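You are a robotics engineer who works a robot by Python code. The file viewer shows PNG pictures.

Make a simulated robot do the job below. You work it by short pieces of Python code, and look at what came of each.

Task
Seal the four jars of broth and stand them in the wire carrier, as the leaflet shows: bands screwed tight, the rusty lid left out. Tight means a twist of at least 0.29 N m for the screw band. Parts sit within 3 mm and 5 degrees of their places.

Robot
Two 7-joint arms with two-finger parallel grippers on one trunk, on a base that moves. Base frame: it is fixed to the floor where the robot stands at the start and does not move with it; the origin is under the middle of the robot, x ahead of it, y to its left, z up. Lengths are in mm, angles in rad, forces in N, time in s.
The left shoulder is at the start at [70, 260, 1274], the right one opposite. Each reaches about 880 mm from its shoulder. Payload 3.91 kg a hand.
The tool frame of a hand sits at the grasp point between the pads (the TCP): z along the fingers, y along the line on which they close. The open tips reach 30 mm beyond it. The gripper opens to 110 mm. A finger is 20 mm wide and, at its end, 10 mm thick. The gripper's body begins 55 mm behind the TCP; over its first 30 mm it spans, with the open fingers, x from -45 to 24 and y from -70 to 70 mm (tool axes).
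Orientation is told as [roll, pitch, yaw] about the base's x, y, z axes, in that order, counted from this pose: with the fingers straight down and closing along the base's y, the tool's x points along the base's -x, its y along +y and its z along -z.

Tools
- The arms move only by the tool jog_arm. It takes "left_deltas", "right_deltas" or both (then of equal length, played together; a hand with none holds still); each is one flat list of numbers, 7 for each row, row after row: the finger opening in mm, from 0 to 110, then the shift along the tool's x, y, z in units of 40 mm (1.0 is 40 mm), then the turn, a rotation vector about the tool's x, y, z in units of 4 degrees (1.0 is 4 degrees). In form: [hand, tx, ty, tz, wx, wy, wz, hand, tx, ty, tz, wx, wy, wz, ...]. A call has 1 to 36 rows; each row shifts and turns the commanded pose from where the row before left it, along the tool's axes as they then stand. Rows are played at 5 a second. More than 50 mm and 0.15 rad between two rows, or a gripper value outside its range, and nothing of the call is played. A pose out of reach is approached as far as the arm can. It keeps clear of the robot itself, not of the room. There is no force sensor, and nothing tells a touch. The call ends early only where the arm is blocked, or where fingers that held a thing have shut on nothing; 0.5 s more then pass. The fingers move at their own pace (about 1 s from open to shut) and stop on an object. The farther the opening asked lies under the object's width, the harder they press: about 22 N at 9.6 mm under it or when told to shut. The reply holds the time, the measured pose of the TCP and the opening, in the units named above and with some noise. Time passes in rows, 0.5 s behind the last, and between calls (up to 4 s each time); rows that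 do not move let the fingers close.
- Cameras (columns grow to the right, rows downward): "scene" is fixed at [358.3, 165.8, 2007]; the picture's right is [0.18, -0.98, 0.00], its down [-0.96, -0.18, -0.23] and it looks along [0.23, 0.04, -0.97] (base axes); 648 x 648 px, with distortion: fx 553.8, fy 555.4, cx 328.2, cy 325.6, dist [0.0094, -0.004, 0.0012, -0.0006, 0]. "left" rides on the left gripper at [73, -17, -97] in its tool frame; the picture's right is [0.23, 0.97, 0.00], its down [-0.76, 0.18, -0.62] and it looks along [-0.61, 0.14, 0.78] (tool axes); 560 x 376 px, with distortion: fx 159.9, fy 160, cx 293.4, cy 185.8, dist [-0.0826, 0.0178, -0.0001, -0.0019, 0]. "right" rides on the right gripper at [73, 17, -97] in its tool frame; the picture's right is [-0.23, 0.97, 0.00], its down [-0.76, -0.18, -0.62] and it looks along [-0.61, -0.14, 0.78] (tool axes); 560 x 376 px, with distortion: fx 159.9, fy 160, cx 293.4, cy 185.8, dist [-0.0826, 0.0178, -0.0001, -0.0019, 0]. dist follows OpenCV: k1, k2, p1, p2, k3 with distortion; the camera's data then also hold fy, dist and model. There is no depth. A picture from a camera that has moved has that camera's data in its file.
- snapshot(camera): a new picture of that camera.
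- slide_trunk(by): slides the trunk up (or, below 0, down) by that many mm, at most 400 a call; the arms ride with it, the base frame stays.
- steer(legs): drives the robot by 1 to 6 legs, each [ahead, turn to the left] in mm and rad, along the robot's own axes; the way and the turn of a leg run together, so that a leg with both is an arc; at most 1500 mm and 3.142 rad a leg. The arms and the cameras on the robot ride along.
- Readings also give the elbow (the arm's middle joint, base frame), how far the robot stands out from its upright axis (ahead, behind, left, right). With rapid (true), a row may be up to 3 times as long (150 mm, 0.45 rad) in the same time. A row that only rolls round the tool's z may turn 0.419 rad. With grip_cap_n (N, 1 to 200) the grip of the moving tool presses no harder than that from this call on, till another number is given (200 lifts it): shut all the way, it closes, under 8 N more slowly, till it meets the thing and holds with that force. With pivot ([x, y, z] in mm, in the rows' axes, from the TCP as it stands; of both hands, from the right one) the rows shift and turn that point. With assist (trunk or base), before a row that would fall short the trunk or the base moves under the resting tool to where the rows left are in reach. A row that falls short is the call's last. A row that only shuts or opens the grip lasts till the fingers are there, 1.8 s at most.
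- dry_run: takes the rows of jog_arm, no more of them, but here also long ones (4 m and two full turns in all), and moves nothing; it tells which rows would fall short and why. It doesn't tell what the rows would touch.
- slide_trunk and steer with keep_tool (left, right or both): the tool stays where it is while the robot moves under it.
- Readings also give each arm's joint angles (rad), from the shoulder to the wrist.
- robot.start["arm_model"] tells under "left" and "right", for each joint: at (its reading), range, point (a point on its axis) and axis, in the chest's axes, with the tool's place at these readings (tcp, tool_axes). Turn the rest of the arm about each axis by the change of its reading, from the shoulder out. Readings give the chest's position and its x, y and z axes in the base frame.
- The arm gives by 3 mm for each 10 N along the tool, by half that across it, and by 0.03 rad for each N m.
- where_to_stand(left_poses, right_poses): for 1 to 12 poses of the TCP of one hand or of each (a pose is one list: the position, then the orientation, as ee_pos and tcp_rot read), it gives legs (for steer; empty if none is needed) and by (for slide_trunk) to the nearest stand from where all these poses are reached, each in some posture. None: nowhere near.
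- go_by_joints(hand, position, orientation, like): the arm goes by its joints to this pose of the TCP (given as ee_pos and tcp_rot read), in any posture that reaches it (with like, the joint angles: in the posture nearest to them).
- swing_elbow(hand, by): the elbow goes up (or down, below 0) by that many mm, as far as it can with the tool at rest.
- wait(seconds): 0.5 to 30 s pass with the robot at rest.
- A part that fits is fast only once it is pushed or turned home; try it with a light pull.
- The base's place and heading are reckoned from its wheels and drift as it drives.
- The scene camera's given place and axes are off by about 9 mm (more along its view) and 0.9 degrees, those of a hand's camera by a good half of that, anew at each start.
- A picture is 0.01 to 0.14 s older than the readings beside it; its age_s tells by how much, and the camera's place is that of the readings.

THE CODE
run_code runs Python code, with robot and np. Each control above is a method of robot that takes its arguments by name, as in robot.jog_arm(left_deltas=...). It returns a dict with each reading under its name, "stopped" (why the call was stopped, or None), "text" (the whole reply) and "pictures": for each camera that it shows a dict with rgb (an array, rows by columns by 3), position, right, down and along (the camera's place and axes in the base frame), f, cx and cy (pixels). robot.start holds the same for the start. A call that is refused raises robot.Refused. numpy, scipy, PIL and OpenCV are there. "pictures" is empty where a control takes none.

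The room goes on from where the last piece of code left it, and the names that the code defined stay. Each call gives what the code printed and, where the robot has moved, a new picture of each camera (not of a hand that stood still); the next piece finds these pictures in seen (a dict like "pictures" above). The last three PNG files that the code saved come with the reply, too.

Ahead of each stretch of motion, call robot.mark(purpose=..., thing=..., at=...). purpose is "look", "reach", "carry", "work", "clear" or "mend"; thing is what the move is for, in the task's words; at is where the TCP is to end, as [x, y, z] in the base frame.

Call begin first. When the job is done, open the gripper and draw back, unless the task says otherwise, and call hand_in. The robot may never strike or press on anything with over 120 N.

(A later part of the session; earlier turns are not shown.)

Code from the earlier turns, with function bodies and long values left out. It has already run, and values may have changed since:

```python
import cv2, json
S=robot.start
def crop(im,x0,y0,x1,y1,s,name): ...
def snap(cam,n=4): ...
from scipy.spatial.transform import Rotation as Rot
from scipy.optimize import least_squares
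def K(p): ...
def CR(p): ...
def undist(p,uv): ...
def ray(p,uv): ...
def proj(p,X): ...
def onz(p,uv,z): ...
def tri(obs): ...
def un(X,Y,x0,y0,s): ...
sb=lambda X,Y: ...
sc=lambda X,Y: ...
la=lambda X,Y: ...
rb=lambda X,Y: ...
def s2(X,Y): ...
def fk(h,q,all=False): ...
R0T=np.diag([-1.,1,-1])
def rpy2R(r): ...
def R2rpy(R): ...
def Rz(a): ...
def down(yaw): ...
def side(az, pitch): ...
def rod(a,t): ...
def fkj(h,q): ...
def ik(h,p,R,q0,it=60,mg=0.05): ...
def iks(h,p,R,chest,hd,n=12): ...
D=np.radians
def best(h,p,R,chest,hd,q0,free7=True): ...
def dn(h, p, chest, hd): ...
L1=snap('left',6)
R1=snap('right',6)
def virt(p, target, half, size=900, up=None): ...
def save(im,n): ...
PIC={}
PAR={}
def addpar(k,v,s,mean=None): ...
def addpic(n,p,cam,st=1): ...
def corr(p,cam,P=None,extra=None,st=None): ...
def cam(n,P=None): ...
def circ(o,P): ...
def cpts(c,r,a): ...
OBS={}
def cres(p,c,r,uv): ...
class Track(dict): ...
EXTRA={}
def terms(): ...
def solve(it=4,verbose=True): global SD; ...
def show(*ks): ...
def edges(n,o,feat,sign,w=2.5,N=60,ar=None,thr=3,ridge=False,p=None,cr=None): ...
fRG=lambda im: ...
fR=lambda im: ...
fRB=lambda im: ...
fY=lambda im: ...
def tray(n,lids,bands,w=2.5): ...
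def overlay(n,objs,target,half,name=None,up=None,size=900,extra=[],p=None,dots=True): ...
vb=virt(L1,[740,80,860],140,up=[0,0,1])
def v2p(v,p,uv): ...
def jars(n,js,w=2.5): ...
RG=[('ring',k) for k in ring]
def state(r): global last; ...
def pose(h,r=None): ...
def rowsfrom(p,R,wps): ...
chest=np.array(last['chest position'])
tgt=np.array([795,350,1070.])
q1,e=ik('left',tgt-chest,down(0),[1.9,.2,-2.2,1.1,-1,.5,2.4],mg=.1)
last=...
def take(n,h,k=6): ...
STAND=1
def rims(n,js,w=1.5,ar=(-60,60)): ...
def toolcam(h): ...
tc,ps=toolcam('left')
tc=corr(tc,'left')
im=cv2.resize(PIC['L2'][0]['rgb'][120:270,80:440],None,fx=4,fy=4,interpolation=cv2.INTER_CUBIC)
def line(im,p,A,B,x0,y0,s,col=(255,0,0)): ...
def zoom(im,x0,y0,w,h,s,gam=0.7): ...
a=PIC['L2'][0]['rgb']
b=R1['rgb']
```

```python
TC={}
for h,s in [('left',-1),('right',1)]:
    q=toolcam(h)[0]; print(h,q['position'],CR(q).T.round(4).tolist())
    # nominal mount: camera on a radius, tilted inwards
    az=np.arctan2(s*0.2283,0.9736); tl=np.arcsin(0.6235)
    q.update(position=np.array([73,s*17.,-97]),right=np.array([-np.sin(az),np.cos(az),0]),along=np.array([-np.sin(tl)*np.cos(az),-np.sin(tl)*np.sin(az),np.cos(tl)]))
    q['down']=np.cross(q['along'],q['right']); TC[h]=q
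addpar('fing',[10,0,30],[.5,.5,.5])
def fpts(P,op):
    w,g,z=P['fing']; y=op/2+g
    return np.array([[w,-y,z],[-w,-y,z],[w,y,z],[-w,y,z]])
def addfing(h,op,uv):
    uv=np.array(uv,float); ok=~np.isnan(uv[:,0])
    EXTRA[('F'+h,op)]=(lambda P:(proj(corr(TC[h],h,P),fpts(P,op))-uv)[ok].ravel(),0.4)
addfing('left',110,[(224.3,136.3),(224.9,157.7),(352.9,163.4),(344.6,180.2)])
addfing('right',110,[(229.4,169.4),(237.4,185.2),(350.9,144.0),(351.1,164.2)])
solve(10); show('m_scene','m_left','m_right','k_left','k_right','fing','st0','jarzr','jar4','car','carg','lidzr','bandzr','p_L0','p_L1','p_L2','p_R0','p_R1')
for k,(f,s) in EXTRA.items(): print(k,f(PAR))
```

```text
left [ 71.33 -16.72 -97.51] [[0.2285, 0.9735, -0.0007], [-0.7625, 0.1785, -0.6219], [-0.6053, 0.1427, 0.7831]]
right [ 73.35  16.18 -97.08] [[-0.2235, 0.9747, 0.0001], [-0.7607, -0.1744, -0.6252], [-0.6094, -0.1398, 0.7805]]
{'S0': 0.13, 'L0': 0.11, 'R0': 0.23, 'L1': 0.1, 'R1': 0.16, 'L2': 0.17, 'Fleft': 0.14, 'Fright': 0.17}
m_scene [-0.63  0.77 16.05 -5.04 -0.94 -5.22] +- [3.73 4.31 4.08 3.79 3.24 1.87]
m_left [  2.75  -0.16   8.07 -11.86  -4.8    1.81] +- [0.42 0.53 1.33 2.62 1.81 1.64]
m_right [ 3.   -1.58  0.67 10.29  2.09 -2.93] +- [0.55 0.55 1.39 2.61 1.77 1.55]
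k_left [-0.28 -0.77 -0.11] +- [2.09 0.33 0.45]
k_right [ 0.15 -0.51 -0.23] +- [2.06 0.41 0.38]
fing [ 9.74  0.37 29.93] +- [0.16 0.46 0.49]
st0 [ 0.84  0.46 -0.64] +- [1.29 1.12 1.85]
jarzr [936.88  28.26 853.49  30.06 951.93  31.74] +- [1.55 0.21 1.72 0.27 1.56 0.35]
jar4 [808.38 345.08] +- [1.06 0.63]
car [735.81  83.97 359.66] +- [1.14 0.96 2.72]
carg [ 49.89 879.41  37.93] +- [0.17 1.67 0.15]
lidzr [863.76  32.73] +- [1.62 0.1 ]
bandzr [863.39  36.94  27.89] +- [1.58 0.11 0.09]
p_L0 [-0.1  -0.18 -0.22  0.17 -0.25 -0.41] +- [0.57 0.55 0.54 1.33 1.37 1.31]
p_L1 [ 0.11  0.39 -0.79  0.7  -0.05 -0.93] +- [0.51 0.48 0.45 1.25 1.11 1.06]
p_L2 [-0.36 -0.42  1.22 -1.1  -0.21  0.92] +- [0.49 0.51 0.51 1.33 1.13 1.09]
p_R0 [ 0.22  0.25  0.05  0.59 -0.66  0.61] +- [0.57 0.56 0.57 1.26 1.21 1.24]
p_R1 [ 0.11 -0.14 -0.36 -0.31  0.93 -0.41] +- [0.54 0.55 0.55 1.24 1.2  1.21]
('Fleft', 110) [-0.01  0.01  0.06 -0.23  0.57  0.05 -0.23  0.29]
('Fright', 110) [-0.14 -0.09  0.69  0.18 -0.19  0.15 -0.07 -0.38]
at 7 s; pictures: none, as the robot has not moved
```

```python
from scipy.spatial.transform import Slerp
CMD={'left':[np.array([795,350,1070.]),down(0),110.],'right':[np.array([528.5,-1,1189.2]),down(-0.002),110.]}
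def path(h,wps,acc=500,start=None):
    # wps: dicts p, R, g (opening), v (speed on the way to it), b (corner radius). Gives poses at 5 Hz
    p,R,g=CMD[h] if start is None else start
    Ps=[np.array(p,float)];Rs=[R];G=[g];V=[];B=[0]
    for w in wps:
        Ps.append(np.array(w.get('p',Ps[-1]),float)); Rs.append(w.get('R',Rs[-1])); G.append(w.get('g',G[-1])); V.append(w.get('v',220)); B.append(w.get('b',25))
    rv=[Rot.from_matrix(Rs[i+1]@Rs[i].T).as_rotvec() for i in range(len(wps))]
    Ls=np.array([max(np.linalg.norm(Ps[i+1]-Ps[i]),np.linalg.norm(rv[i])*330,1e-3) for i in range(len(wps))]); C=np.r_[0,np.cumsum(Ls)]
    s=np.linspace(0,C[-1],max(200,int(C[-1]*2)))
    def ramp(x,b): return np.maximum(x,0) if b<=0 else np.where(x<-b,0,np.where(x>b,x,(x+b)**2/(4*b)))
    bb=[0]+[min(B[i],Ls[i-1]*(0.5 if i>1 else 1),Ls[i]*(0.5 if i<len(wps)-1 else 1)) for i in range(1,len(wps))]+[0]
    v=np.array(V,float)[np.clip(np.searchsorted(C,s,side='right')-1,0,len(V)-1)]; ds=s[1]-s[0]; v[0]=v[-1]=1
    for i in range(1,len(s)): v[i]=min(v[i],np.sqrt(v[i-1]**2+2*acc*ds))
    for i in range(len(s)-2,-1,-1): v[i]=min(v[i],np.sqrt(v[i+1]**2+2*acc*ds))
    t=np.r_[0,np.cumsum(2*ds/(v[1:]+v[:-1]))]; n=int(np.ceil(t[-1]/.2)); sk=np.interp(np.linspace(0,t[-1],n+1)[1:],t,s)
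    out=[]
    for x in sk:
        p=Ps[0].copy(); R=Rs[0]; g=G[0]
        for i in range(len(wps)):
            u=float(ramp(x-C[i],bb[i])-ramp(x-C[i+1],bb[i+1]))/Ls[i]
            p=p+u*(Ps[i+1]-Ps[i]); R=Rot.from_rotvec(rv[i]*u).as_matrix()@R
            if x>C[i]: g=G[i+1]
        out.append((p,R,g))
    return out
def report(h,r=None):
    r=last if r is None else r
    p,R=pose(h,r)
    print(h,'t',r['time_s'],'pos',p,'err',p-CMD[h][0],'roterr(mrad)',(Rot.from_matrix(R@CMD[h][1].T).as_rotvec()*1e3).round(0),'open',r[h+'_opening'],'q',np.array(r[h+'_joint angles']),'stopped',r['stopped'])
def play(left=None,right=None,quiet=False,**kw):
    global last
    Q={h:list(x) for h,x in [('left',left),('right',right)] if x}
    n=max(len(x) for x in Q.values())
    for h in Q: Q[h]+=[Q[h][-1]]*(n-len(Q[h]))
    for i in range(0,n,36):
        r=robot.jog_arm(**{h+'_deltas':rowsfrom(CMD[h][0],CMD[h][1],x[i:i+36]) for h,x in Q.items()},**kw); last=r
        for h,x in Q.items(): CMD[h]=list(x[i:i+36][-1])
        if r['stopped']: print(r['text']); raise RuntimeError('stopped: '+str(r['stopped']))
    if not quiet:
        for h in Q: report(h)
    return r
def grip(h,g,**kw): return play(**{h:[(CMD[h][0],CMD[h][1],g)]},**kw)
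def dry(h,ps):
    k=max(1,int(np.ceil(len(ps)/35))); ps=ps[k-1::k]+[ps[-1]]
    print(robot.dry_run(**{h+'_deltas':rowsfrom(CMD[h][0],CMD[h][1],ps)})['text'])
ZG=932
J=np.r_[PAR['jar4'],ZG]
robot.mark(purpose='reach',thing='jar of broth',at=J.tolist())
r=play(left=path('left',[dict(p=J+[0,0,75],g=90,b=20),dict(p=J,v=130)]))
print(r['text'])
```

```text
time_s: 9.3
left_ee_pos: [807.1, 348.2, 967.9]
left_tcp_rot: [0.014, 0.0, 0.001]
left_opening: 91.0
left_joint angles: [1.78, 0.564, -2.194, 1.375, -1.11, 0.26, 2.388]
left_elbow: [608.3, 442.0, 1325.4]
right_ee_pos: [526.6, 0.6, 1189.0]
right_tcp_rot: [0.001, 0.0, -0.002]
right_opening: 110.1
right_joint angles: [2.135, 0.016, -1.445, 2.176, -1.325, 0.529, -2.447]
right_elbow: [598.9, -233.5, 1480.4]
left joints allow a turn about the tool's z of: [5.411, -0.698]
trunk travel left (down, up): [-784.0, 156.0]
robot x, y, heading: [212.0, 3.8, -0.003]
stands out: [652.0, 284.0, 525.0, 323.0]
chest position: [210.9, 1.6, 1273.1]
chest axes: [[1.0, 0.002, 0.0003], [-0.002, 1.0, -0.0005], [-0.0003, 0.0005, 1.0]]
stopped in row 7 (left hand): the arm was blocked; the commanded pose is now the measured one
Traceback (most recent call last):
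  File "code16", line 51, in <module>
    r=play(left=path('left',[dict(p=J+[0,0,75],g=90,b=20),dict(p=J,v=130)]))
  File "code16", line 40, in play
    if r['stopped']: print(r['text']); raise RuntimeError('stopped: '+str(r['stopped']))
                                       ^^^^^^^^^^^^^^^^^^^^^^^^^^^^^^^^^^^^^^^^^^^^^^^^^
RuntimeError: stopped: stopped in row 7 (left hand): the arm was blocked; the commanded pose is now the measured one
at 9 s; pictures: scene, left
```

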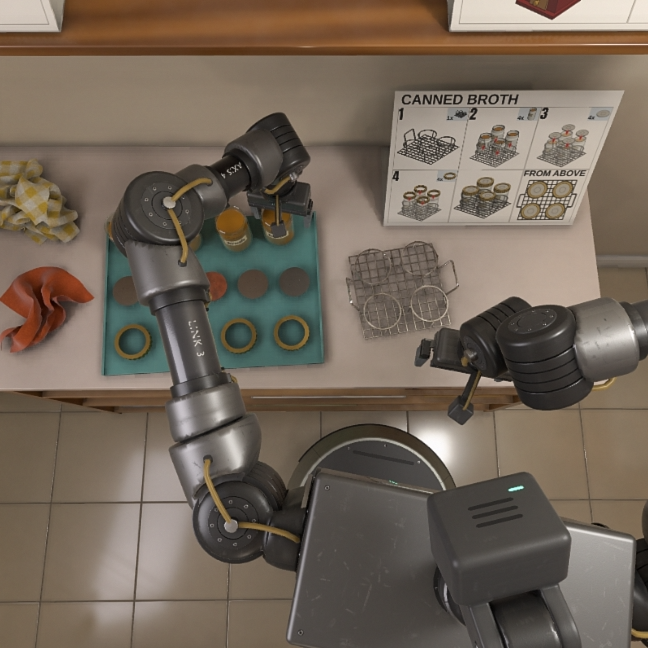

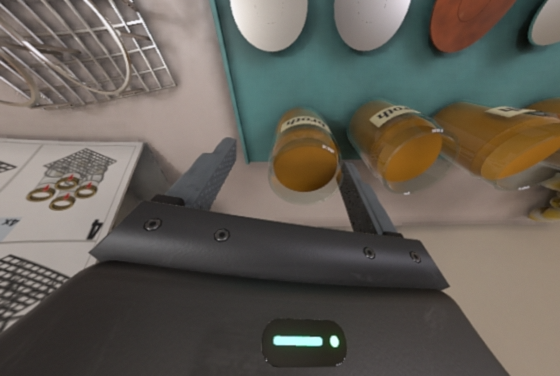

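```python
ps=path('left',[dict(p=J+[0,0,75],g=90,b=20),dict(p=J,v=130)])
for p,R,g in ps: print(p,g)
print(np.array(rowsfrom(CMD['left'][0],CMD['left'][1],ps)).reshape(-1,7))
take('L3','left'); print(PIC['L3'][0]['position'],PIC['L3'][0]['along'])
addpic('S3',snap('scene',4),'scene')
JO=[(t,j) for t in ['jt','jb','jr'] for j in [3,4]]
overlay('L3',JO,[800,380,910],100,'a.png')
a=overlay('S3',JO,[800,380,910],130,size=600); b=overlay('S0',JO,[800,380,910],130,size=600,dots=False); save(np.hstack([a,b]),'b.png')
take('R3','right'); overlay('R3',JO,[808,345,930],130,'c.png',up=[0,0,1]);
```

```text
[808.38 345.08 940.8 ] 90
[808.38 345.08 966.84] 90
[808.38 345.08 996.3 ] 90
[808.38 345.08 987.75] 90
[808.38 345.08 963.63] 90
[808.38 345.08 940.8 ] 90
[808.38 345.08 932.  ] 90
[[90.    0.    0.   -0.22  0.    0.    0.  ]
 [90.    0.    0.   -0.65  0.    0.    0.  ]
 [90.    0.    0.   -0.74  0.    0.    0.  ]
 [90.    0.    0.    0.21  0.    0.    0.  ]
 [90.    0.    0.    0.6   0.    0.    0.  ]
 [90.    0.    0.    0.57  0.    0.    0.  ]
 [90.    0.    0.    0.22  0.    0.    0.  ]]
[ 734.1  331.  1064.9] [ 0.61  0.15 -0.78]
at 9 s; pictures: a.png, b.png, c.png
```

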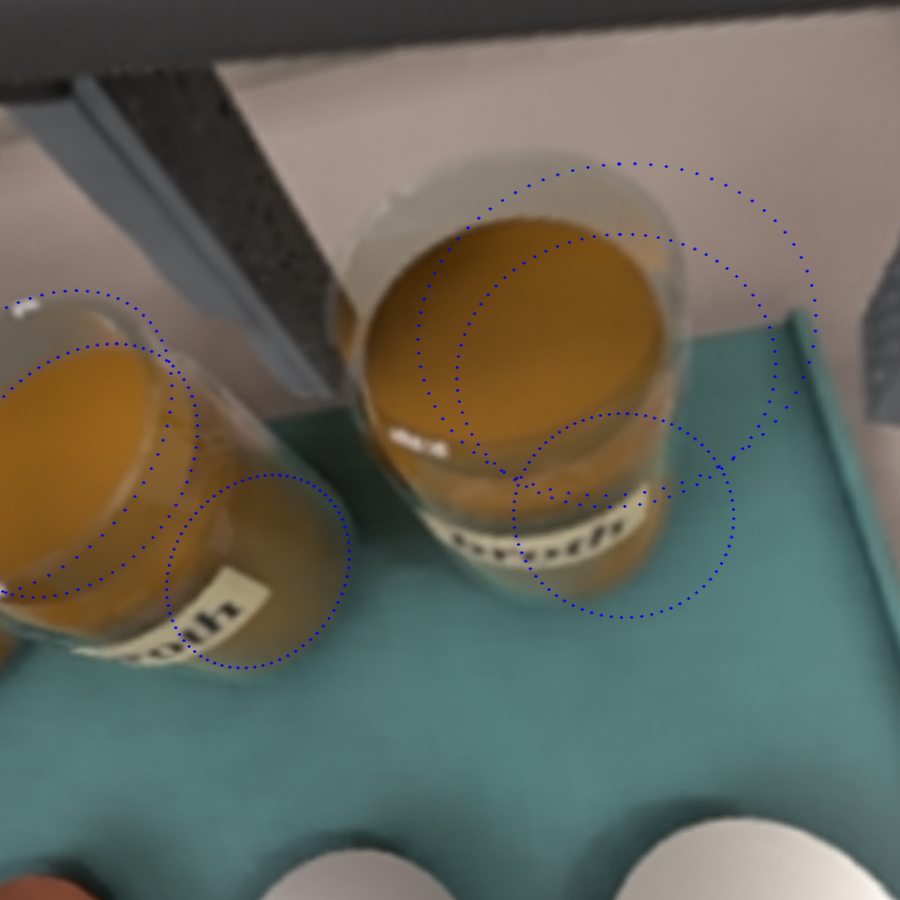

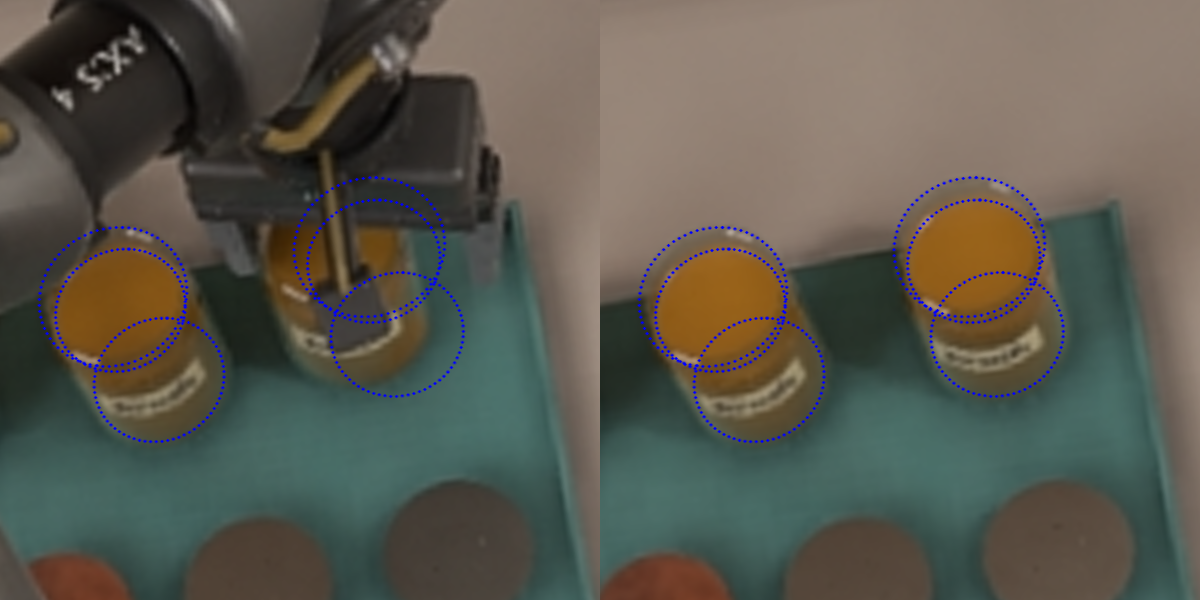

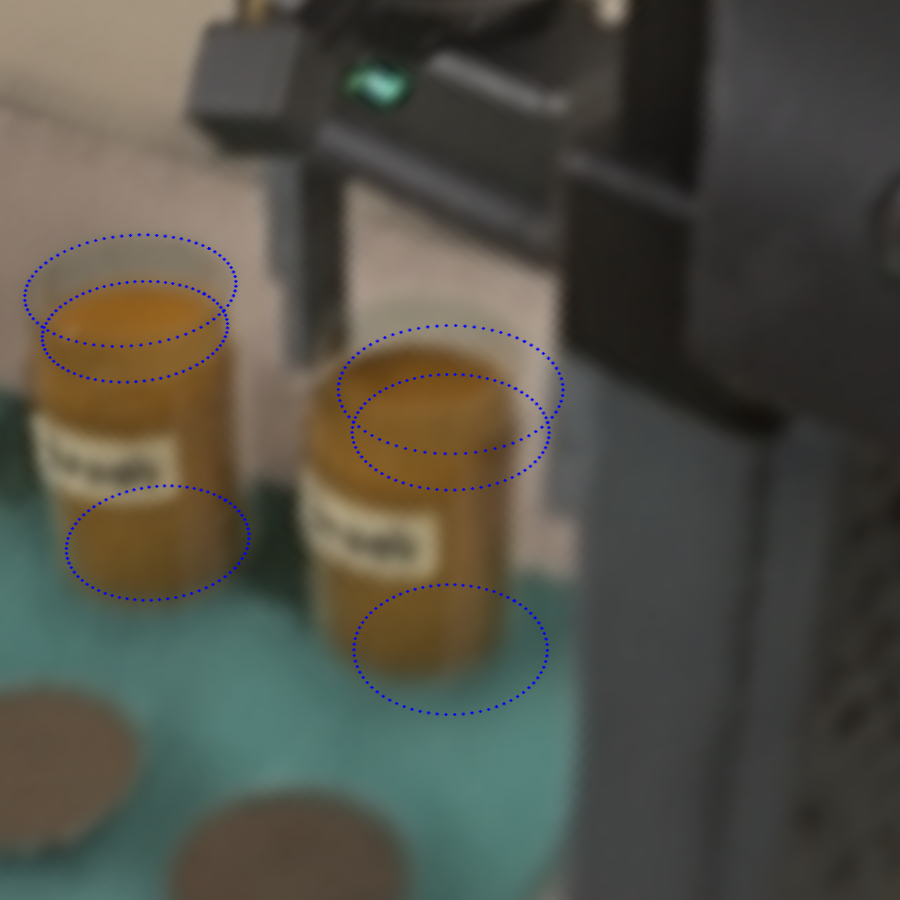

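```python
tray('L3',[3,4,5],[]); jars('L3',[2,3]); rims('L3',[3],ar=(-40,40)); tray('R3',[2,3,4,5],[2,3,4]); jars('R3',[2,3]); solve(3)
show('m_left','p_L3','jarzr','lidzr')
def fitc(n,c,r,feat,sign,ar=None,ws=(5,2.5,1.5),free=(0,1),ridge=False,thr=3,p=None,N=40):
    p=cam(n) if p is None else p; x=np.r_[c,r].astype(float); free=list(free)
    for w in ws:
        uv=np.vstack([edges(n,None,feat,sign,w,N=N,ar=a,p=p,cr=(x[:3],x[3]),ridge=ridge,thr=thr) for a in (ar if isinstance(ar,list) else [ar])])
        def f(d):
            y=x.copy(); y[free]+=d; return cres(p,y[:3],y[3],uv)
        s=least_squares(f,np.zeros(len(free)),loss='cauchy',f_scale=.5); x[free]+=s.x
    return x,len(uv),round(float(np.median(np.abs(s.fun))),2)
z=PAR['jarzr']
a=fitc('L3',[811,364,z[0]],z[1],fRB,-1,(-80,80)); b=fitc('L3',[811,364,z[2]],z[3],fRB,-1,(120,240)); c=fitc('L3',np.r_[a[0][:2],z[4]],z[5],fR,1,(-50,40),ws=(3,2),thr=1)
print(a,b,c)
overlay('L3',[],[800,380,910],100,'a.png',extra=[(k[0][:3],k[0][3]) for k in (a,b,c)]);
```

```text
{'S0': 0.14, 'L0': 0.11, 'R0': 0.22, 'L1': 0.1, 'R1': 0.16, 'L2': 0.17, 'L3': 0.2, 'R3': 0.17, 'Fleft': 0.11, 'Fright': 0.16}
m_left [  2.48  -0.29   7.95 -11.98  -3.61   2.18] +- [0.38 0.5  1.32 2.4  1.6  1.51]
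p_L3 [-0.56  0.28  0.39 -1.28  0.19  0.26] +- [0.42 0.44 0.47 1.33 1.2  1.08]
jarzr [937.22  28.27 853.67  30.04 951.94  31.89] +- [1.38 0.18 1.5  0.23 1.39 0.31]
lidzr [864.06  32.75] +- [1.44 0.08]
(array([812.91, 363.47, 937.22,  28.27]), 40, 0.09) (array([811.82, 362.09, 853.67,  30.04]), 40, 0.4) (array([813.36, 362.1 , 951.94,  31.89]), 40, 0.36)
at 9 s; pictures: a.png
```

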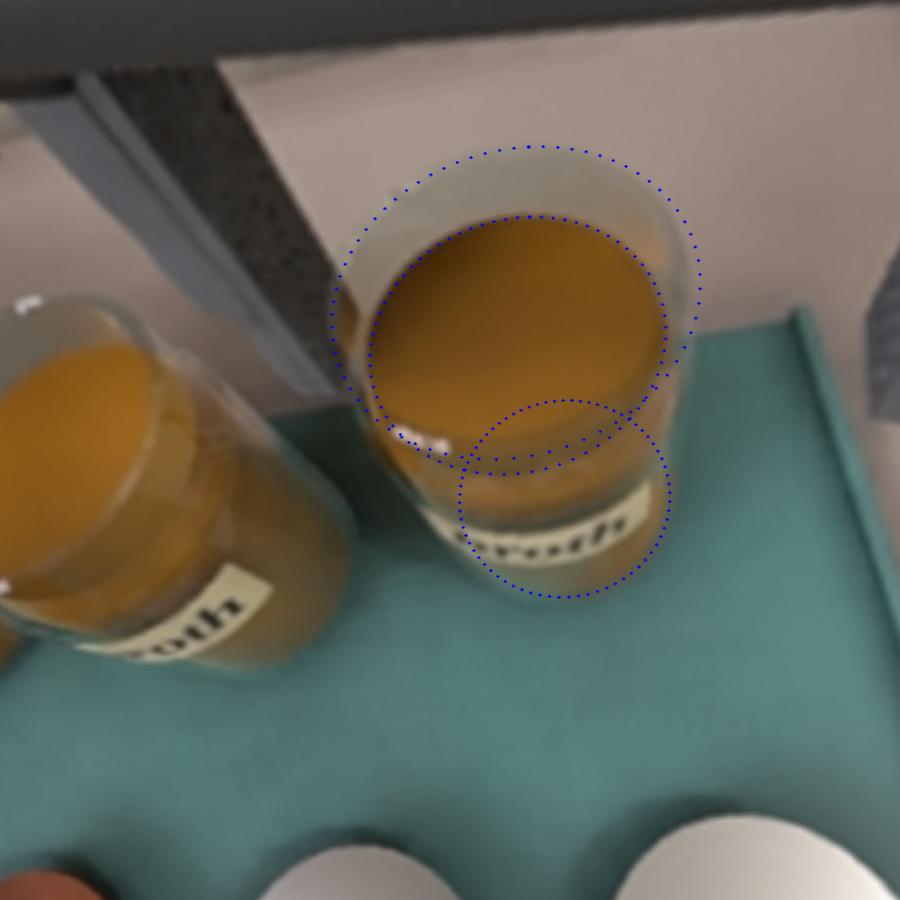

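```python
p,R=pose('left'); CMD['left']=[p,R,90.]
J=np.array([812.5,362.7,ZG])
robot.mark(purpose='mend',thing='jar of broth',at=J.tolist())
play(left=path('left',[dict(p=J+[0,0,38],R=down(0),g=94,v=60)]))
def look(h,k=4):
    p=snap(h,k); p['tcp']=pose(h); return corr(p,h)
pc=look('left'); a=fitc(None,[J[0],J[1],z[0]],z[1],fRB,-1,(-80,80),p=pc); print(a)
if np.linalg.norm(a[0][:2]-pose('left')[0][:2])<5 and a[1]>30 and a[2]<.3:
    J[:2]=a[0][:2]
    play(left=path('left',[dict(p=J,v=80)]))
```

```text
left t 10.1 pos [814.9 363.3 971.2] err [2.4 0.6 1.2] roterr(mrad) [-6.  6.  0.] open 93.9 q [ 1.76  0.59 -2.14  1.31 -1.15  0.27  2.3 ] stopped None
(array([813.36, 362.77, 937.22,  28.27]), 40, 0.1)
left t 11.4 pos [814.9 362.4 932.7] err [ 1.54 -0.37  0.7 ] roterr(mrad) [-3.  3. -1.] open 93.9 q [ 1.68  0.57 -2.14  1.26 -1.1   0.24  2.29] stopped None
at 11 s; pictures: scene, left
```

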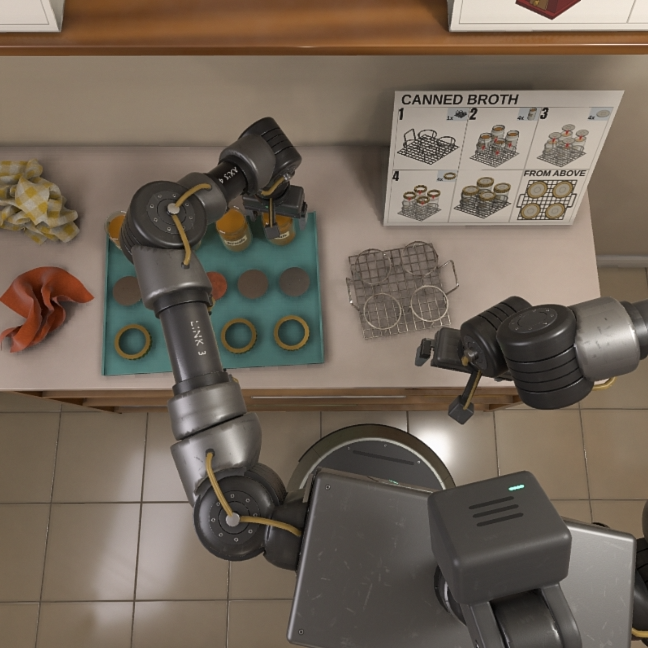

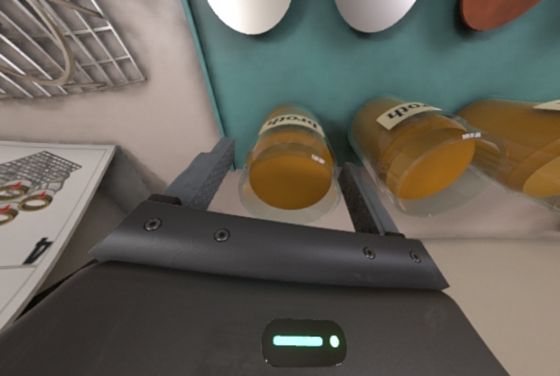

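```python
def resync(h,dp,dr=(0,0,0)):
    CMD[h][0]=CMD[h][0]+np.array(dp,float); CMD[h][1]=Rot.from_rotvec(np.array(dr)*1e-3).as_matrix()@CMD[h][1]
take('L4','left'); addpar('jar5',[813,362.7],50)
jars('L4',[3,5]); jars('L3',[5]); rims('L4',[3,5],ar=(-40,40)); tray('L4',[3,4,5],[]); solve(3); show('m_left','jarzr','jar5','car','carg')
resync('left',[1.6,0,.7],[-4,4,0])
J=np.r_[PAR['jar5'],ZG+.7]
robot.mark(purpose='reach',thing='jar of broth',at=J.tolist())
play(left=[(J,down(0),45)]*4)
def ringc(k): return circ(('ring',k),PAR)[0]
def inhand(h,pc):
    q=corr(TC[h],h); q=dict(q); q['rgb']=pc['rgb']
    for k in ['position','right','down','along']: q[k]=R0T@q[k]
    return q   # camera in a frame at the TCP: x ahead, y left, z up
pc=look('left'); q=inhand('left',pc)
print(fitc(None,[0,0,PAR['jarzr'][0]-J[2]],PAR['jarzr'][1],fRB,-1,(-80,80),p=q))
T=np.r_[ringc('FR')[:2],J[2]+48]
ps=path('left',[dict(p=J+[0,0,85],v=150,b=45),dict(p=T+[0,0,37],R=down(D(-20)),v=200,b=30),dict(p=T,v=100)],acc=350)
dry('left',ps); print(np.array([p for p,_,_ in ps]))
```

```text
{'S0': 0.14, 'L0': 0.11, 'R0': 0.22, 'L1': 0.11, 'R1': 0.16, 'L2': 0.18, 'L3': 0.15, 'R3': 0.16, 'L4': 0.17, 'Fleft': 0.07, 'Fright': 0.17}
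m_left [  2.54  -0.33   8.05 -11.37  -3.36   2.79] +- [0.34 0.48 1.31 2.25 1.5  1.47]
jarzr [938.09  28.24 854.9   30.16 952.86  31.82] +- [1.31 0.15 1.39 0.19 1.32 0.29]
jar5 [811.97 362.32] +- [0.82 0.43]
car [734.87  84.3  359.48] +- [0.91 0.73 2.58]
carg [ 49.77 880.12  37.85] +- [0.15 1.45 0.13]
left t 12.3 pos [812.3 360.5 933.4] err [ 0.33 -1.82  0.7 ] roterr(mrad) [-4. -2. -1.] open 67.3 q [ 1.68  0.59 -2.13  1.29 -1.1   0.22  2.3 ] stopped None
(array([-3.24, -1.06,  5.39, 28.24]), 38, 0.19)
every row is in reach
[[ 811.97  362.32  939.49]
 [ 811.97  362.32  959.46]
 [ 811.91  360.96  986.98]
 [ 811.5   351.2  1006.32]
 [ 810.46  326.77 1017.15]
 [ 808.85  288.54 1017.7 ]
 [ 807.2   249.75 1017.7 ]
 [ 805.56  210.96 1017.7 ]
 [ 803.92  172.18 1017.7 ]
 [ 802.28  133.39 1017.7 ]
 [ 800.64   94.64 1017.7 ]
 [ 799.49   67.4  1013.76]
 [ 799.09   57.86 1002.87]
 [ 798.97   55.22  987.49]
 [ 798.97   55.22  980.7 ]]
at 12 s; pictures: scene, left
```

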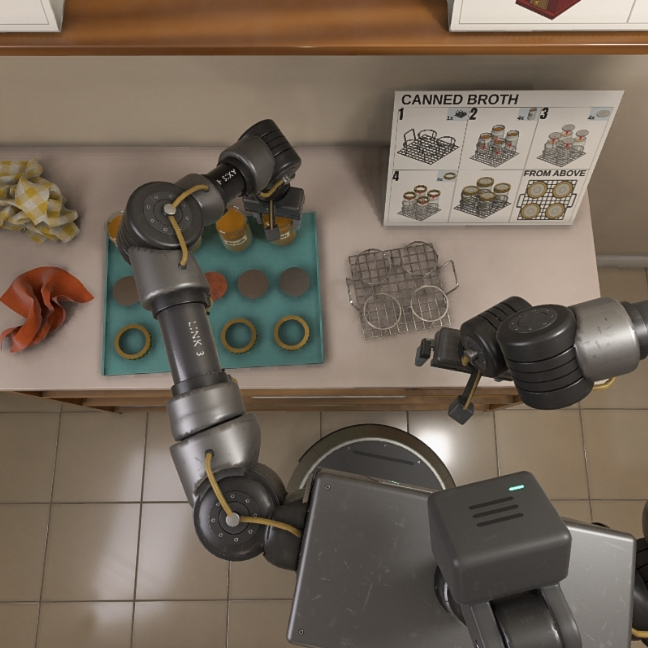

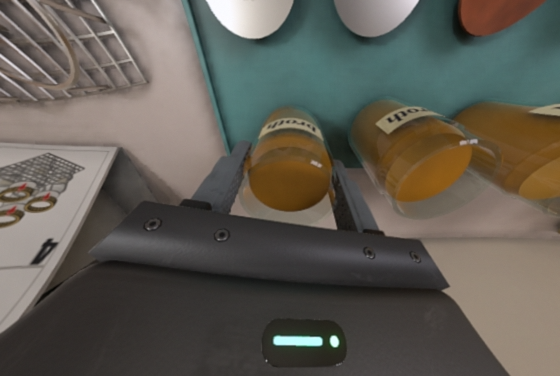

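```python
pc=look('left',8); q=inhand('left',pc); z=PAR['jarzr']
a=fitc(None,[0,0,z[0]-J[2]],z[1],fRB,-1,(-80,80),p=q); b=fitc(None,[0,0,z[2]-J[2]],z[3],fRB,-1,(125,235),p=q,ws=(3,2));print(a,b)
print(fitc(None,[812,362,z[0]],z[1],fRB,-1,(-80,80),p=pc),fitc(None,[812,362,z[2]],z[3],fRB,-1,(125,235),p=pc,ws=(3,2)))
print(fitc('L4',[812,362,z[0]],z[1],fRB,-1,(-80,80)),fitc('L4',[812,362,z[2]],z[3],fRB,-1,(125,235),ws=(3,2)));show('p_L4')
def cam2tcp(p,h):
    t=corr(TC[h],h); R=CR(p)@CR(t).T; return p['position']-R@t['position'],R
for p in [pc,cam('L4'),cam('L3'),cam('L2')]: print(cam2tcp(p,'left')[0],R2rpy(cam2tcp(p,'left')[1])*1e3,p['tcp'][0])
overlay(None,[],[0,0,-20],70,'a.png',p=q,extra=[([0,0,z[0]-J[2]],z[1]),([0,0,z[2]-J[2]],z[3]),([0,0,z[4]-J[2]],z[5]),([0,0,-30],34),([0,0,-82],34)])
save(np.vstack([np.hstack([zoom(PIC['L4'][0]['rgb'],200,125,50,45,12),zoom(PIC['L4'][0]['rgb'],325,150,50,45,12)]),np.hstack([zoom(pc['rgb'],215,130,50,45,12),zoom(pc['rgb'],310,145,50,45,12)])]),'b.png')
```

```text
(array([-3.25, -1.04,  5.39, 28.24]), 38, 0.19) (array([ -1.86,  -2.25, -77.8 ,  30.16]), 36, 0.43)
(array([811.49, 360.68, 938.09,  28.24]), 39, 0.11) (array([811.1 , 358.91, 854.9 ,  30.16]), 31, 0.34)
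(array([811.95, 362.04, 938.09,  28.24]), 40, 0.09) (array([811.19, 359.71, 854.9 ,  30.16]), 38, 0.49)
p_L4 [ 0.84  0.06  0.75 -0.67 -0.1  -0.33] +- [0.38 0.39 0.4  1.3  1.16 1.04]
[812.33 361.33 934.69] [-4.31 -2.26 -0.73] [812.3 360.5 933.4]
[815.2  362.37 934.42] [-6.32  4.26 -0.71] [814.9 362.4 932.7]
[807.56 348.3  968.3 ] [13.78 -0.9  -0.92] [807.1 348.2 967.9]
[ 795.85  349.95 1070.5 ] [-0.01  4.83 -2.35] [ 794.6  349.9 1069.9]
at 12 s; pictures: a.png, b.png
```

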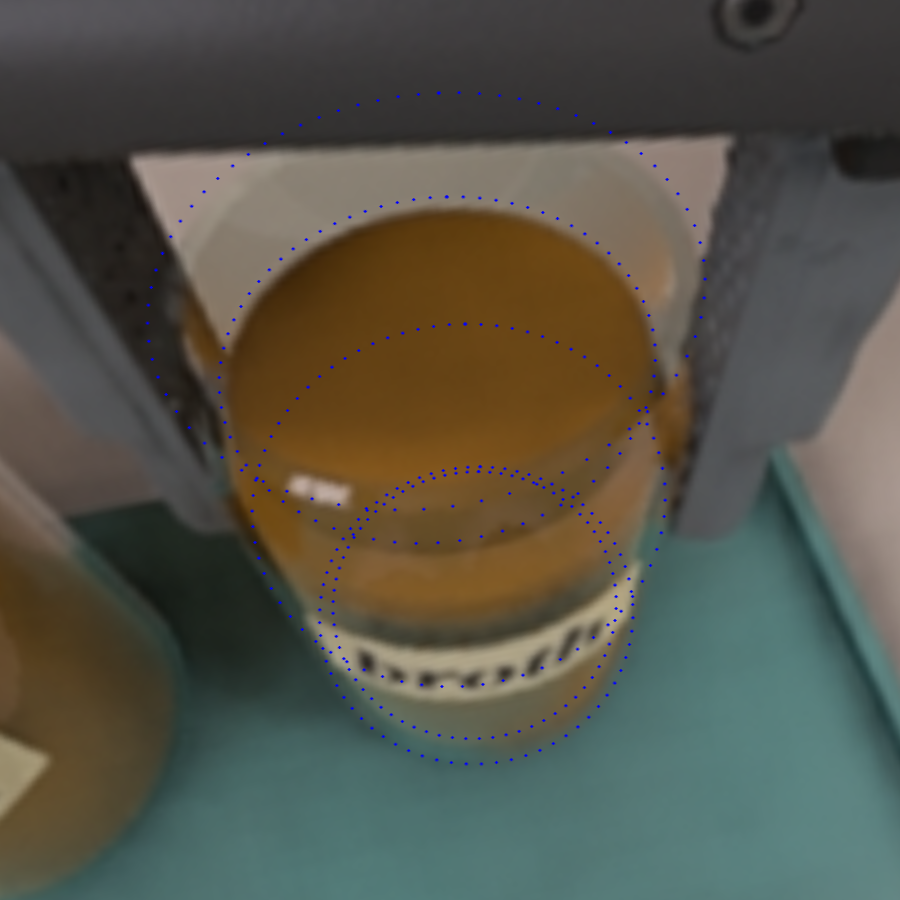

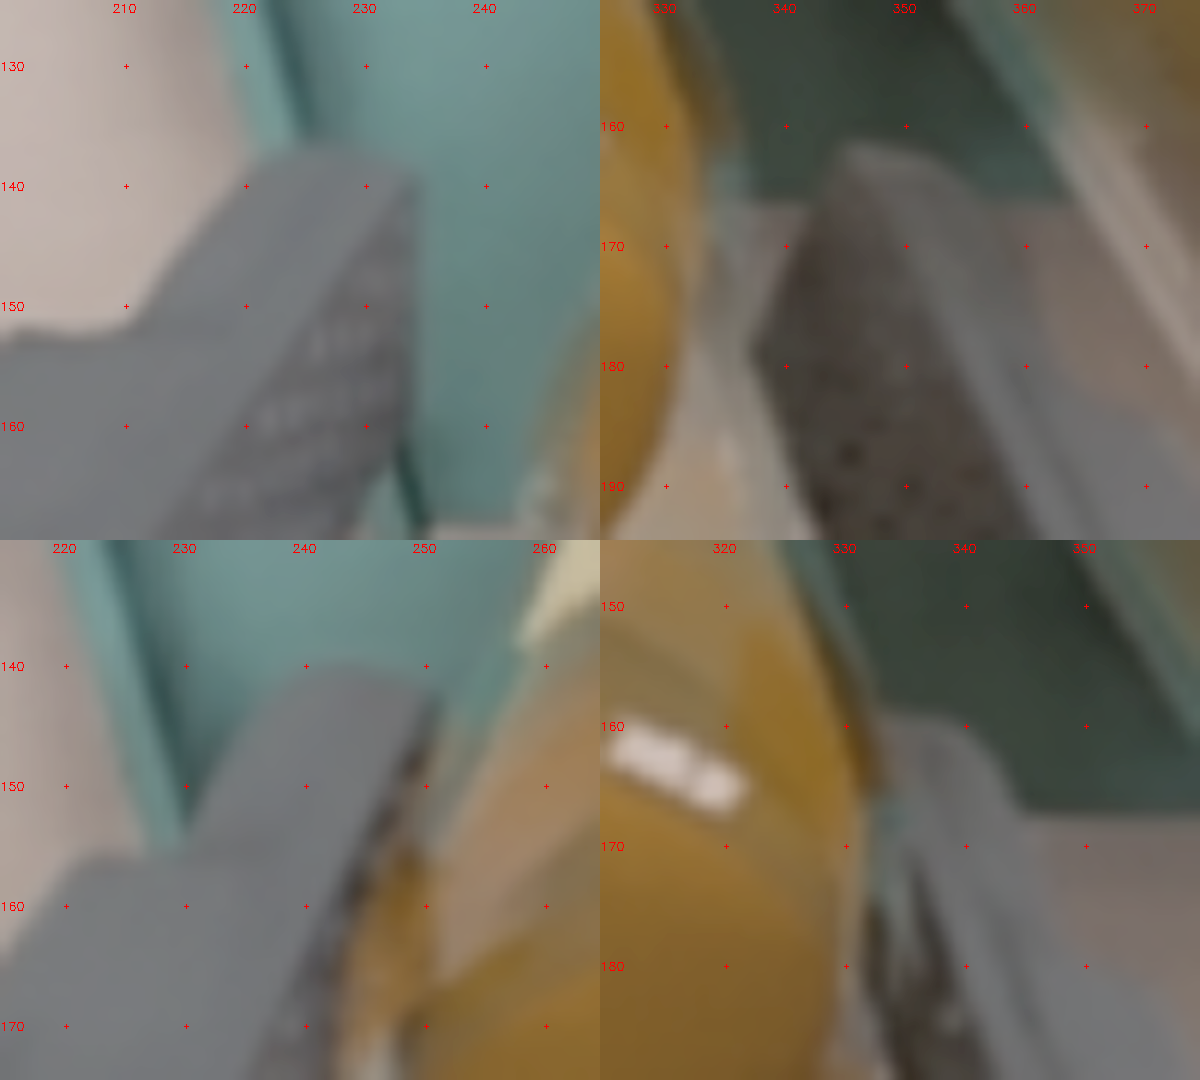

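```python
addfing('left',93.9,[(234.5,138.5),(234.1,159.4),(344.5,161.6),(336.9,178.8)])
robot.mark(purpose='carry',thing='jar of broth',at=np.r_[T[:2],ZG].tolist())
play(left=ps)
take('L5','left')
def ringobs(n,ks,w=3,ar=None,rd=1.3):
    for k in ks: OBS[(n,('ring',k))]=edges(n,('ring',k),fY,0,w,ridge=rd,thr=3,ar=ar)
overlay('L5',RG,[750,70,880],130,'a.png');
```

```text
left t 15.8 pos [795.3  53.7 979.5] err [-3.67 -1.52 -1.2 ] roterr(mrad) [-6.  1.  0.] open 67.3 q [ 1.73  0.01 -2.02  1.24 -1.19  0.29  2.48] stopped None
at 16 s; pictures: scene, left, a.png
```

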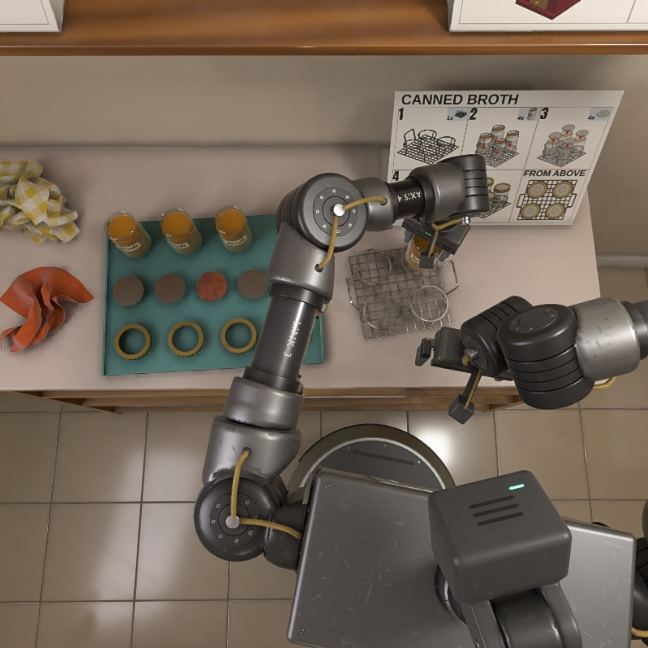

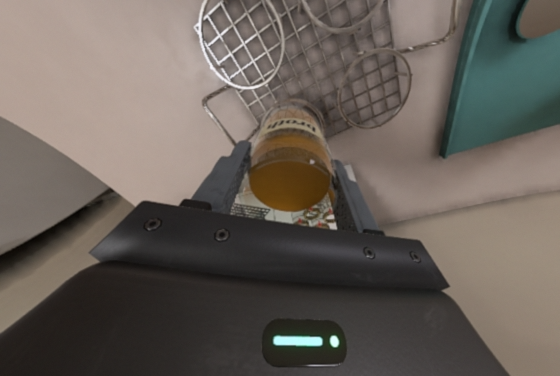

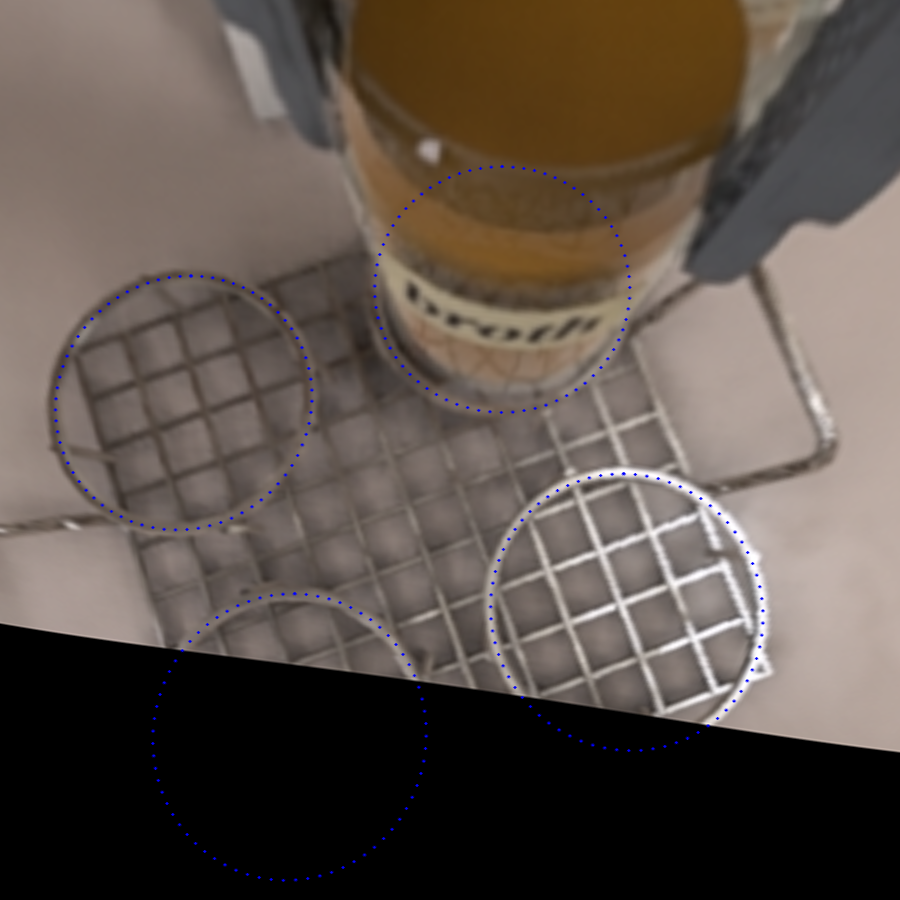

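```python
for k in range(2):
    ringobs('L5',['FL','NR','NL']); solve(3)
show('m_left','p_L5','car','carg','jarzr','lidzr','fing')
pc=cam('L5'); t,R=cam2tcp(pc,'left'); print('tcp',t,R2rpy(R)*1e3)
q=inhand('left',pc); z=PAR['jarzr']
a=fitc(None,[0,0,3.4],z[1],fRB,-1,(-85,85),p=q); print(a, fitc(None,[0,0,3.4],z[1],fRB,-1,(-85,85),p=q,free=(0,1,2)))
print('bottom',t+R@R0T@[a[0][0],a[0][1],-84],'ring',ringc('FR'))
v=virt(pc,[750,70,880],130)
print('handle',tri([(v,np.array([830,452.])),(cam('S0'),sc(988,445)[1]),(cam('L1'),v2p(vb,L1,[(599,168)])[0])]))
X=tri([(v,np.array([830,452.])),(cam('S0'),sc(988,445)[1]),(cam('L1'),v2p(vb,L1,[(599,168)])[0])])[0]; print(Rz(-PAR['car'][2])@(X-np.r_[PAR['car'][:2],0]))
X=tri([(v,np.array([78,348.])),(cam('S0'),sc(112,215)[1]),(cam('L1'),v2p(vb,L1,[(115,683)])[0])]); print(X,Rz(-PAR['car'][2])@(X[0]-np.r_[PAR['car'][:2],0]))
take('R5','right'); overlay('R5',RG,[790,60,890],110,'a.png',up=[0,0,1]);
```

```text
{'S0': 0.14, 'L0': 0.11, 'R0': 0.23, 'L1': 0.11, 'R1': 0.15, 'L2': 0.18, 'L3': 0.15, 'R3': 0.16, 'L4': 0.15, 'L5': 0.34, 'Fleft': 0.13, 'Fright': 0.16}
{'S0': 0.14, 'L0': 0.11, 'R0': 0.23, 'L1': 0.11, 'R1': 0.15, 'L2': 0.18, 'L3': 0.15, 'R3': 0.16, 'L4': 0.14, 'L5': 0.33, 'Fleft': 0.14, 'Fright': 0.16}
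m_left [  2.67  -0.24   7.92 -11.51  -3.88   2.98] +- [0.3  0.46 1.29 2.19 1.29 1.21]
p_L5 [-0.09 -0.14  0.17  0.11 -0.8   0.79] +- [0.48 0.45 0.48 1.42 1.35 1.36]
car [734.68  84.73 362.79] +- [0.78 0.5  2.04]
carg [ 49.78 880.76  37.78] +- [0.12 1.37 0.1 ]
jarzr [938.24  28.23 855.15  30.19 953.09  31.76] +- [1.3  0.14 1.37 0.18 1.3  0.28]
lidzr [865.23  32.69] +- [1.34 0.07]
fing [ 9.73  0.5  29.92] +- [0.14 0.44 0.49]
tcp [796.42  54.83 979.99] [  -4.89    0.1  -349.67]
(array([-0.66, -0.2 ,  3.4 , 28.23]), 37, 0.1) (array([ 0.14, -0.07,  2.73, 28.23]), 38, 0.1)
bottom [795.58  54.5  896.  ] ring [798.88  55.85 880.76]
handle (array([747.57, -28.98, 900.92]), [array([6.9, 1.1]), array([-0.4,  0.2]), array([1.4, 0.5])])
[ -28.3  -110.88  900.92]
(array([789.27, 204.02, 841.39]), [array([-0.2,  1.4]), array([ 0.2, -0.1]), array([0.1, 0.1])]) [ 93.37  92.15 841.39]
at 16 s; pictures: a.png
```

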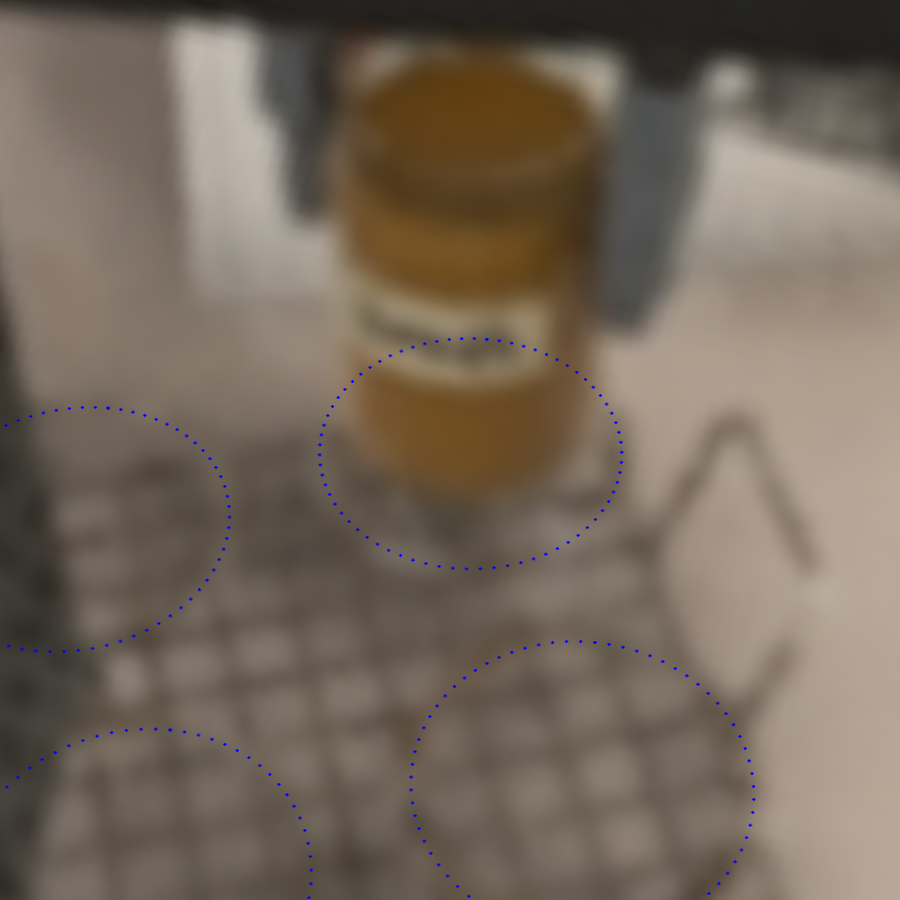

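```python
resync('left',[-2.4,-0.6,-0.7],[-4,0,0])
Rp=down(D(-20)); T=np.r_[ringc('FR')[:2],0]+[0.6,0.2,0]
play(left=path('left',[dict(p=T+[0,0,970],R=Rp,v=40)]))
p=pose('left')[0]; pc=look('left',1); t=cam2tcp(pc,'left')[0]; e=((p+t)/2-CMD['left'][0]); print(t,e)
if np.linalg.norm(e[:2])<1.6:
    play(left=path('left',[dict(p=T+[0,0,955],v=35,b=0),dict(p=T+[0,0,936],v=60,b=0),dict(p=T+[0,0,929],v=20)]))
    pc=look('left'); print(cam2tcp(pc,'left')[0], fitc(None,[0,0,3.4],z[1],fRB,-1,(-85,85),p=inhand('left',pc),free=(0,1,2)))
```

```text
left t 17.2 pos [797.6  55.7 971.8] err [-1.88 -0.35  1.8 ] roterr(mrad) [-6.  1.  0.] open 67.3 q [ 1.71  0.01 -2.03  1.23 -1.18  0.28  2.46] stopped None
[798.78  55.74 972.85] [-1.29 -0.33  2.32]
left t 18.9 pos [800.1  57.2 930.6] err [0.62 1.15 1.6 ] roterr(mrad) [-6.  2.  2.] open 67.3 q [ 1.63 -0.01 -2.05  1.17 -1.14  0.24  2.44] stopped None
[799.37  56.88 931.77] (array([ 1.15, -0.07,  1.93, 28.23]), 40, 0.1)
at 19 s; pictures: scene, left
```

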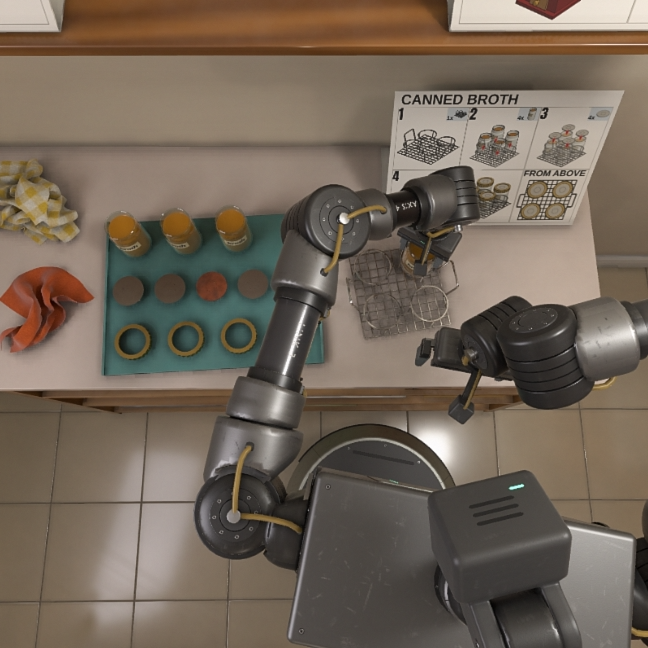

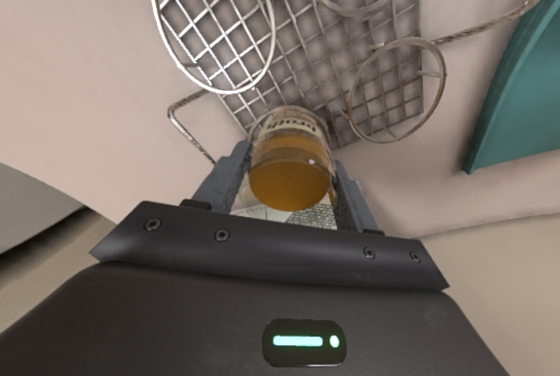

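```python
take('L6','left')
play(left=path('left',[dict(p=T+[-.3,-.5,926],v=12)]))
take('L7','left')
for n in ['L6','L7']: ringobs(n,['FL','NR','NL'],rd=1.6)
solve(3)
for n in ['L5','L6','L7']: print(cam2tcp(cam(n),'left')[0],[fitc(n,ringc(k),37.78,fY,0,ws=(3,),ridge=1.6,free=(0,1,2))[0] for k in ['FL','NR']])
print(fitc(None,[0,0,3.4],z[1],fRB,-1,(-85,85),p=inhand('left',cam('L7'))))
```

```text
left t 19.5 pos [801.1  55.3 930.1] err [ 1.92 -0.25  4.1 ] roterr(mrad) [-4.  0.  2.] open 67.3 q [ 1.63 -0.01 -2.05  1.16 -1.14  0.24  2.43] stopped None
{'S0': 0.14, 'L0': 0.11, 'R0': 0.23, 'L1': 0.11, 'R1': 0.15, 'L2': 0.18, 'L3': 0.15, 'R3': 0.16, 'L4': 0.15, 'L5': 0.31, 'L6': 0.33, 'L7': 0.7, 'Fleft': 0.13, 'Fright': 0.16}
[796.6   54.44 980.26] [array([763.05, 146.51, 884.05,  37.78]), array([706.16,  20.19, 881.59,  37.78])]
[799.84  57.3  931.3 ] [array([762.57, 145.99, 883.9 ,  37.78]), array([705.96,  20.15, 881.52,  37.78])]
[801.03  56.13 930.55] [array([763.34, 146.7 , 883.04,  37.78]), array([706.29,  20.08, 881.59,  37.78])]
(array([-0.49, -0.29,  3.4 , 28.23]), 40, 0.11)
at 20 s; pictures: scene
```

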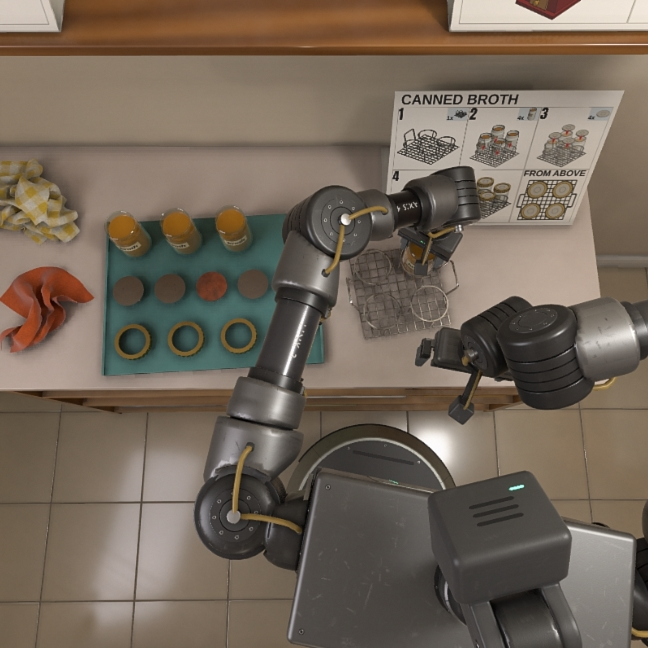

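```python
for k in list(OBS):
    if k[0]=='L7': del OBS[k]
def leave(h,g,up,nxt,Rn,gn,thing,thing2,at2,top=None):
    p=CMD[h][0].copy(); nxt=np.array(nxt,float); top=max(up,nxt[2]+12) if top is None else top
    ps=path(h,[dict(p=[p[0],p[1],top],g=g,v=200,b=18),dict(p=[nxt[0],nxt[1],top],R=Rn,g=gn,v=240,b=25),dict(p=nxt,v=150)])
    robot.mark(purpose='clear',thing=thing,at=[p[0],p[1],top])
    grip(h,g,quiet=True)
    pc=look(h)
    robot.mark(purpose='reach',thing=thing2,at=[float(x) for x in at2])
    play(**{h:ps}); return pc
def findjar(pc,xy,dz=0,ws=(8,4,2)):
    z=PAR['jarzr']; return fitc(None,[xy[0],xy[1],z[0]+dz],z[1],fRB,-1,(-80,80),p=pc,ws=ws)
J=np.r_[PAR['jar3'],932]
pc=leave('left',88,1015,[J[0],J[1],1000],down(0),98,'jar of broth','jar of broth',J)
print('placed',findjar(pc,ringc('FR'),-3.5),ringc('FR'))
pc=look('left'); print(findjar(pc,J),J)
```

```text
left t 23.5 pos [ 782.5  452.8 1002.4] err [2.62 1.47 2.4 ] roterr(mrad) [-4. -3. -0.] open 98.2 q [ 1.86  0.79 -2.18  1.38 -1.21  0.27  2.15] stopped None
placed (array([799.06,  56.97, 934.91,  28.26]), 40, 0.12) [799.01  55.51 881.01]
(array([780.21, 450.72, 938.41,  28.26]), 40, 0.11) [779.88 451.33 932.  ]
at 24 s; pictures: scene, left
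```

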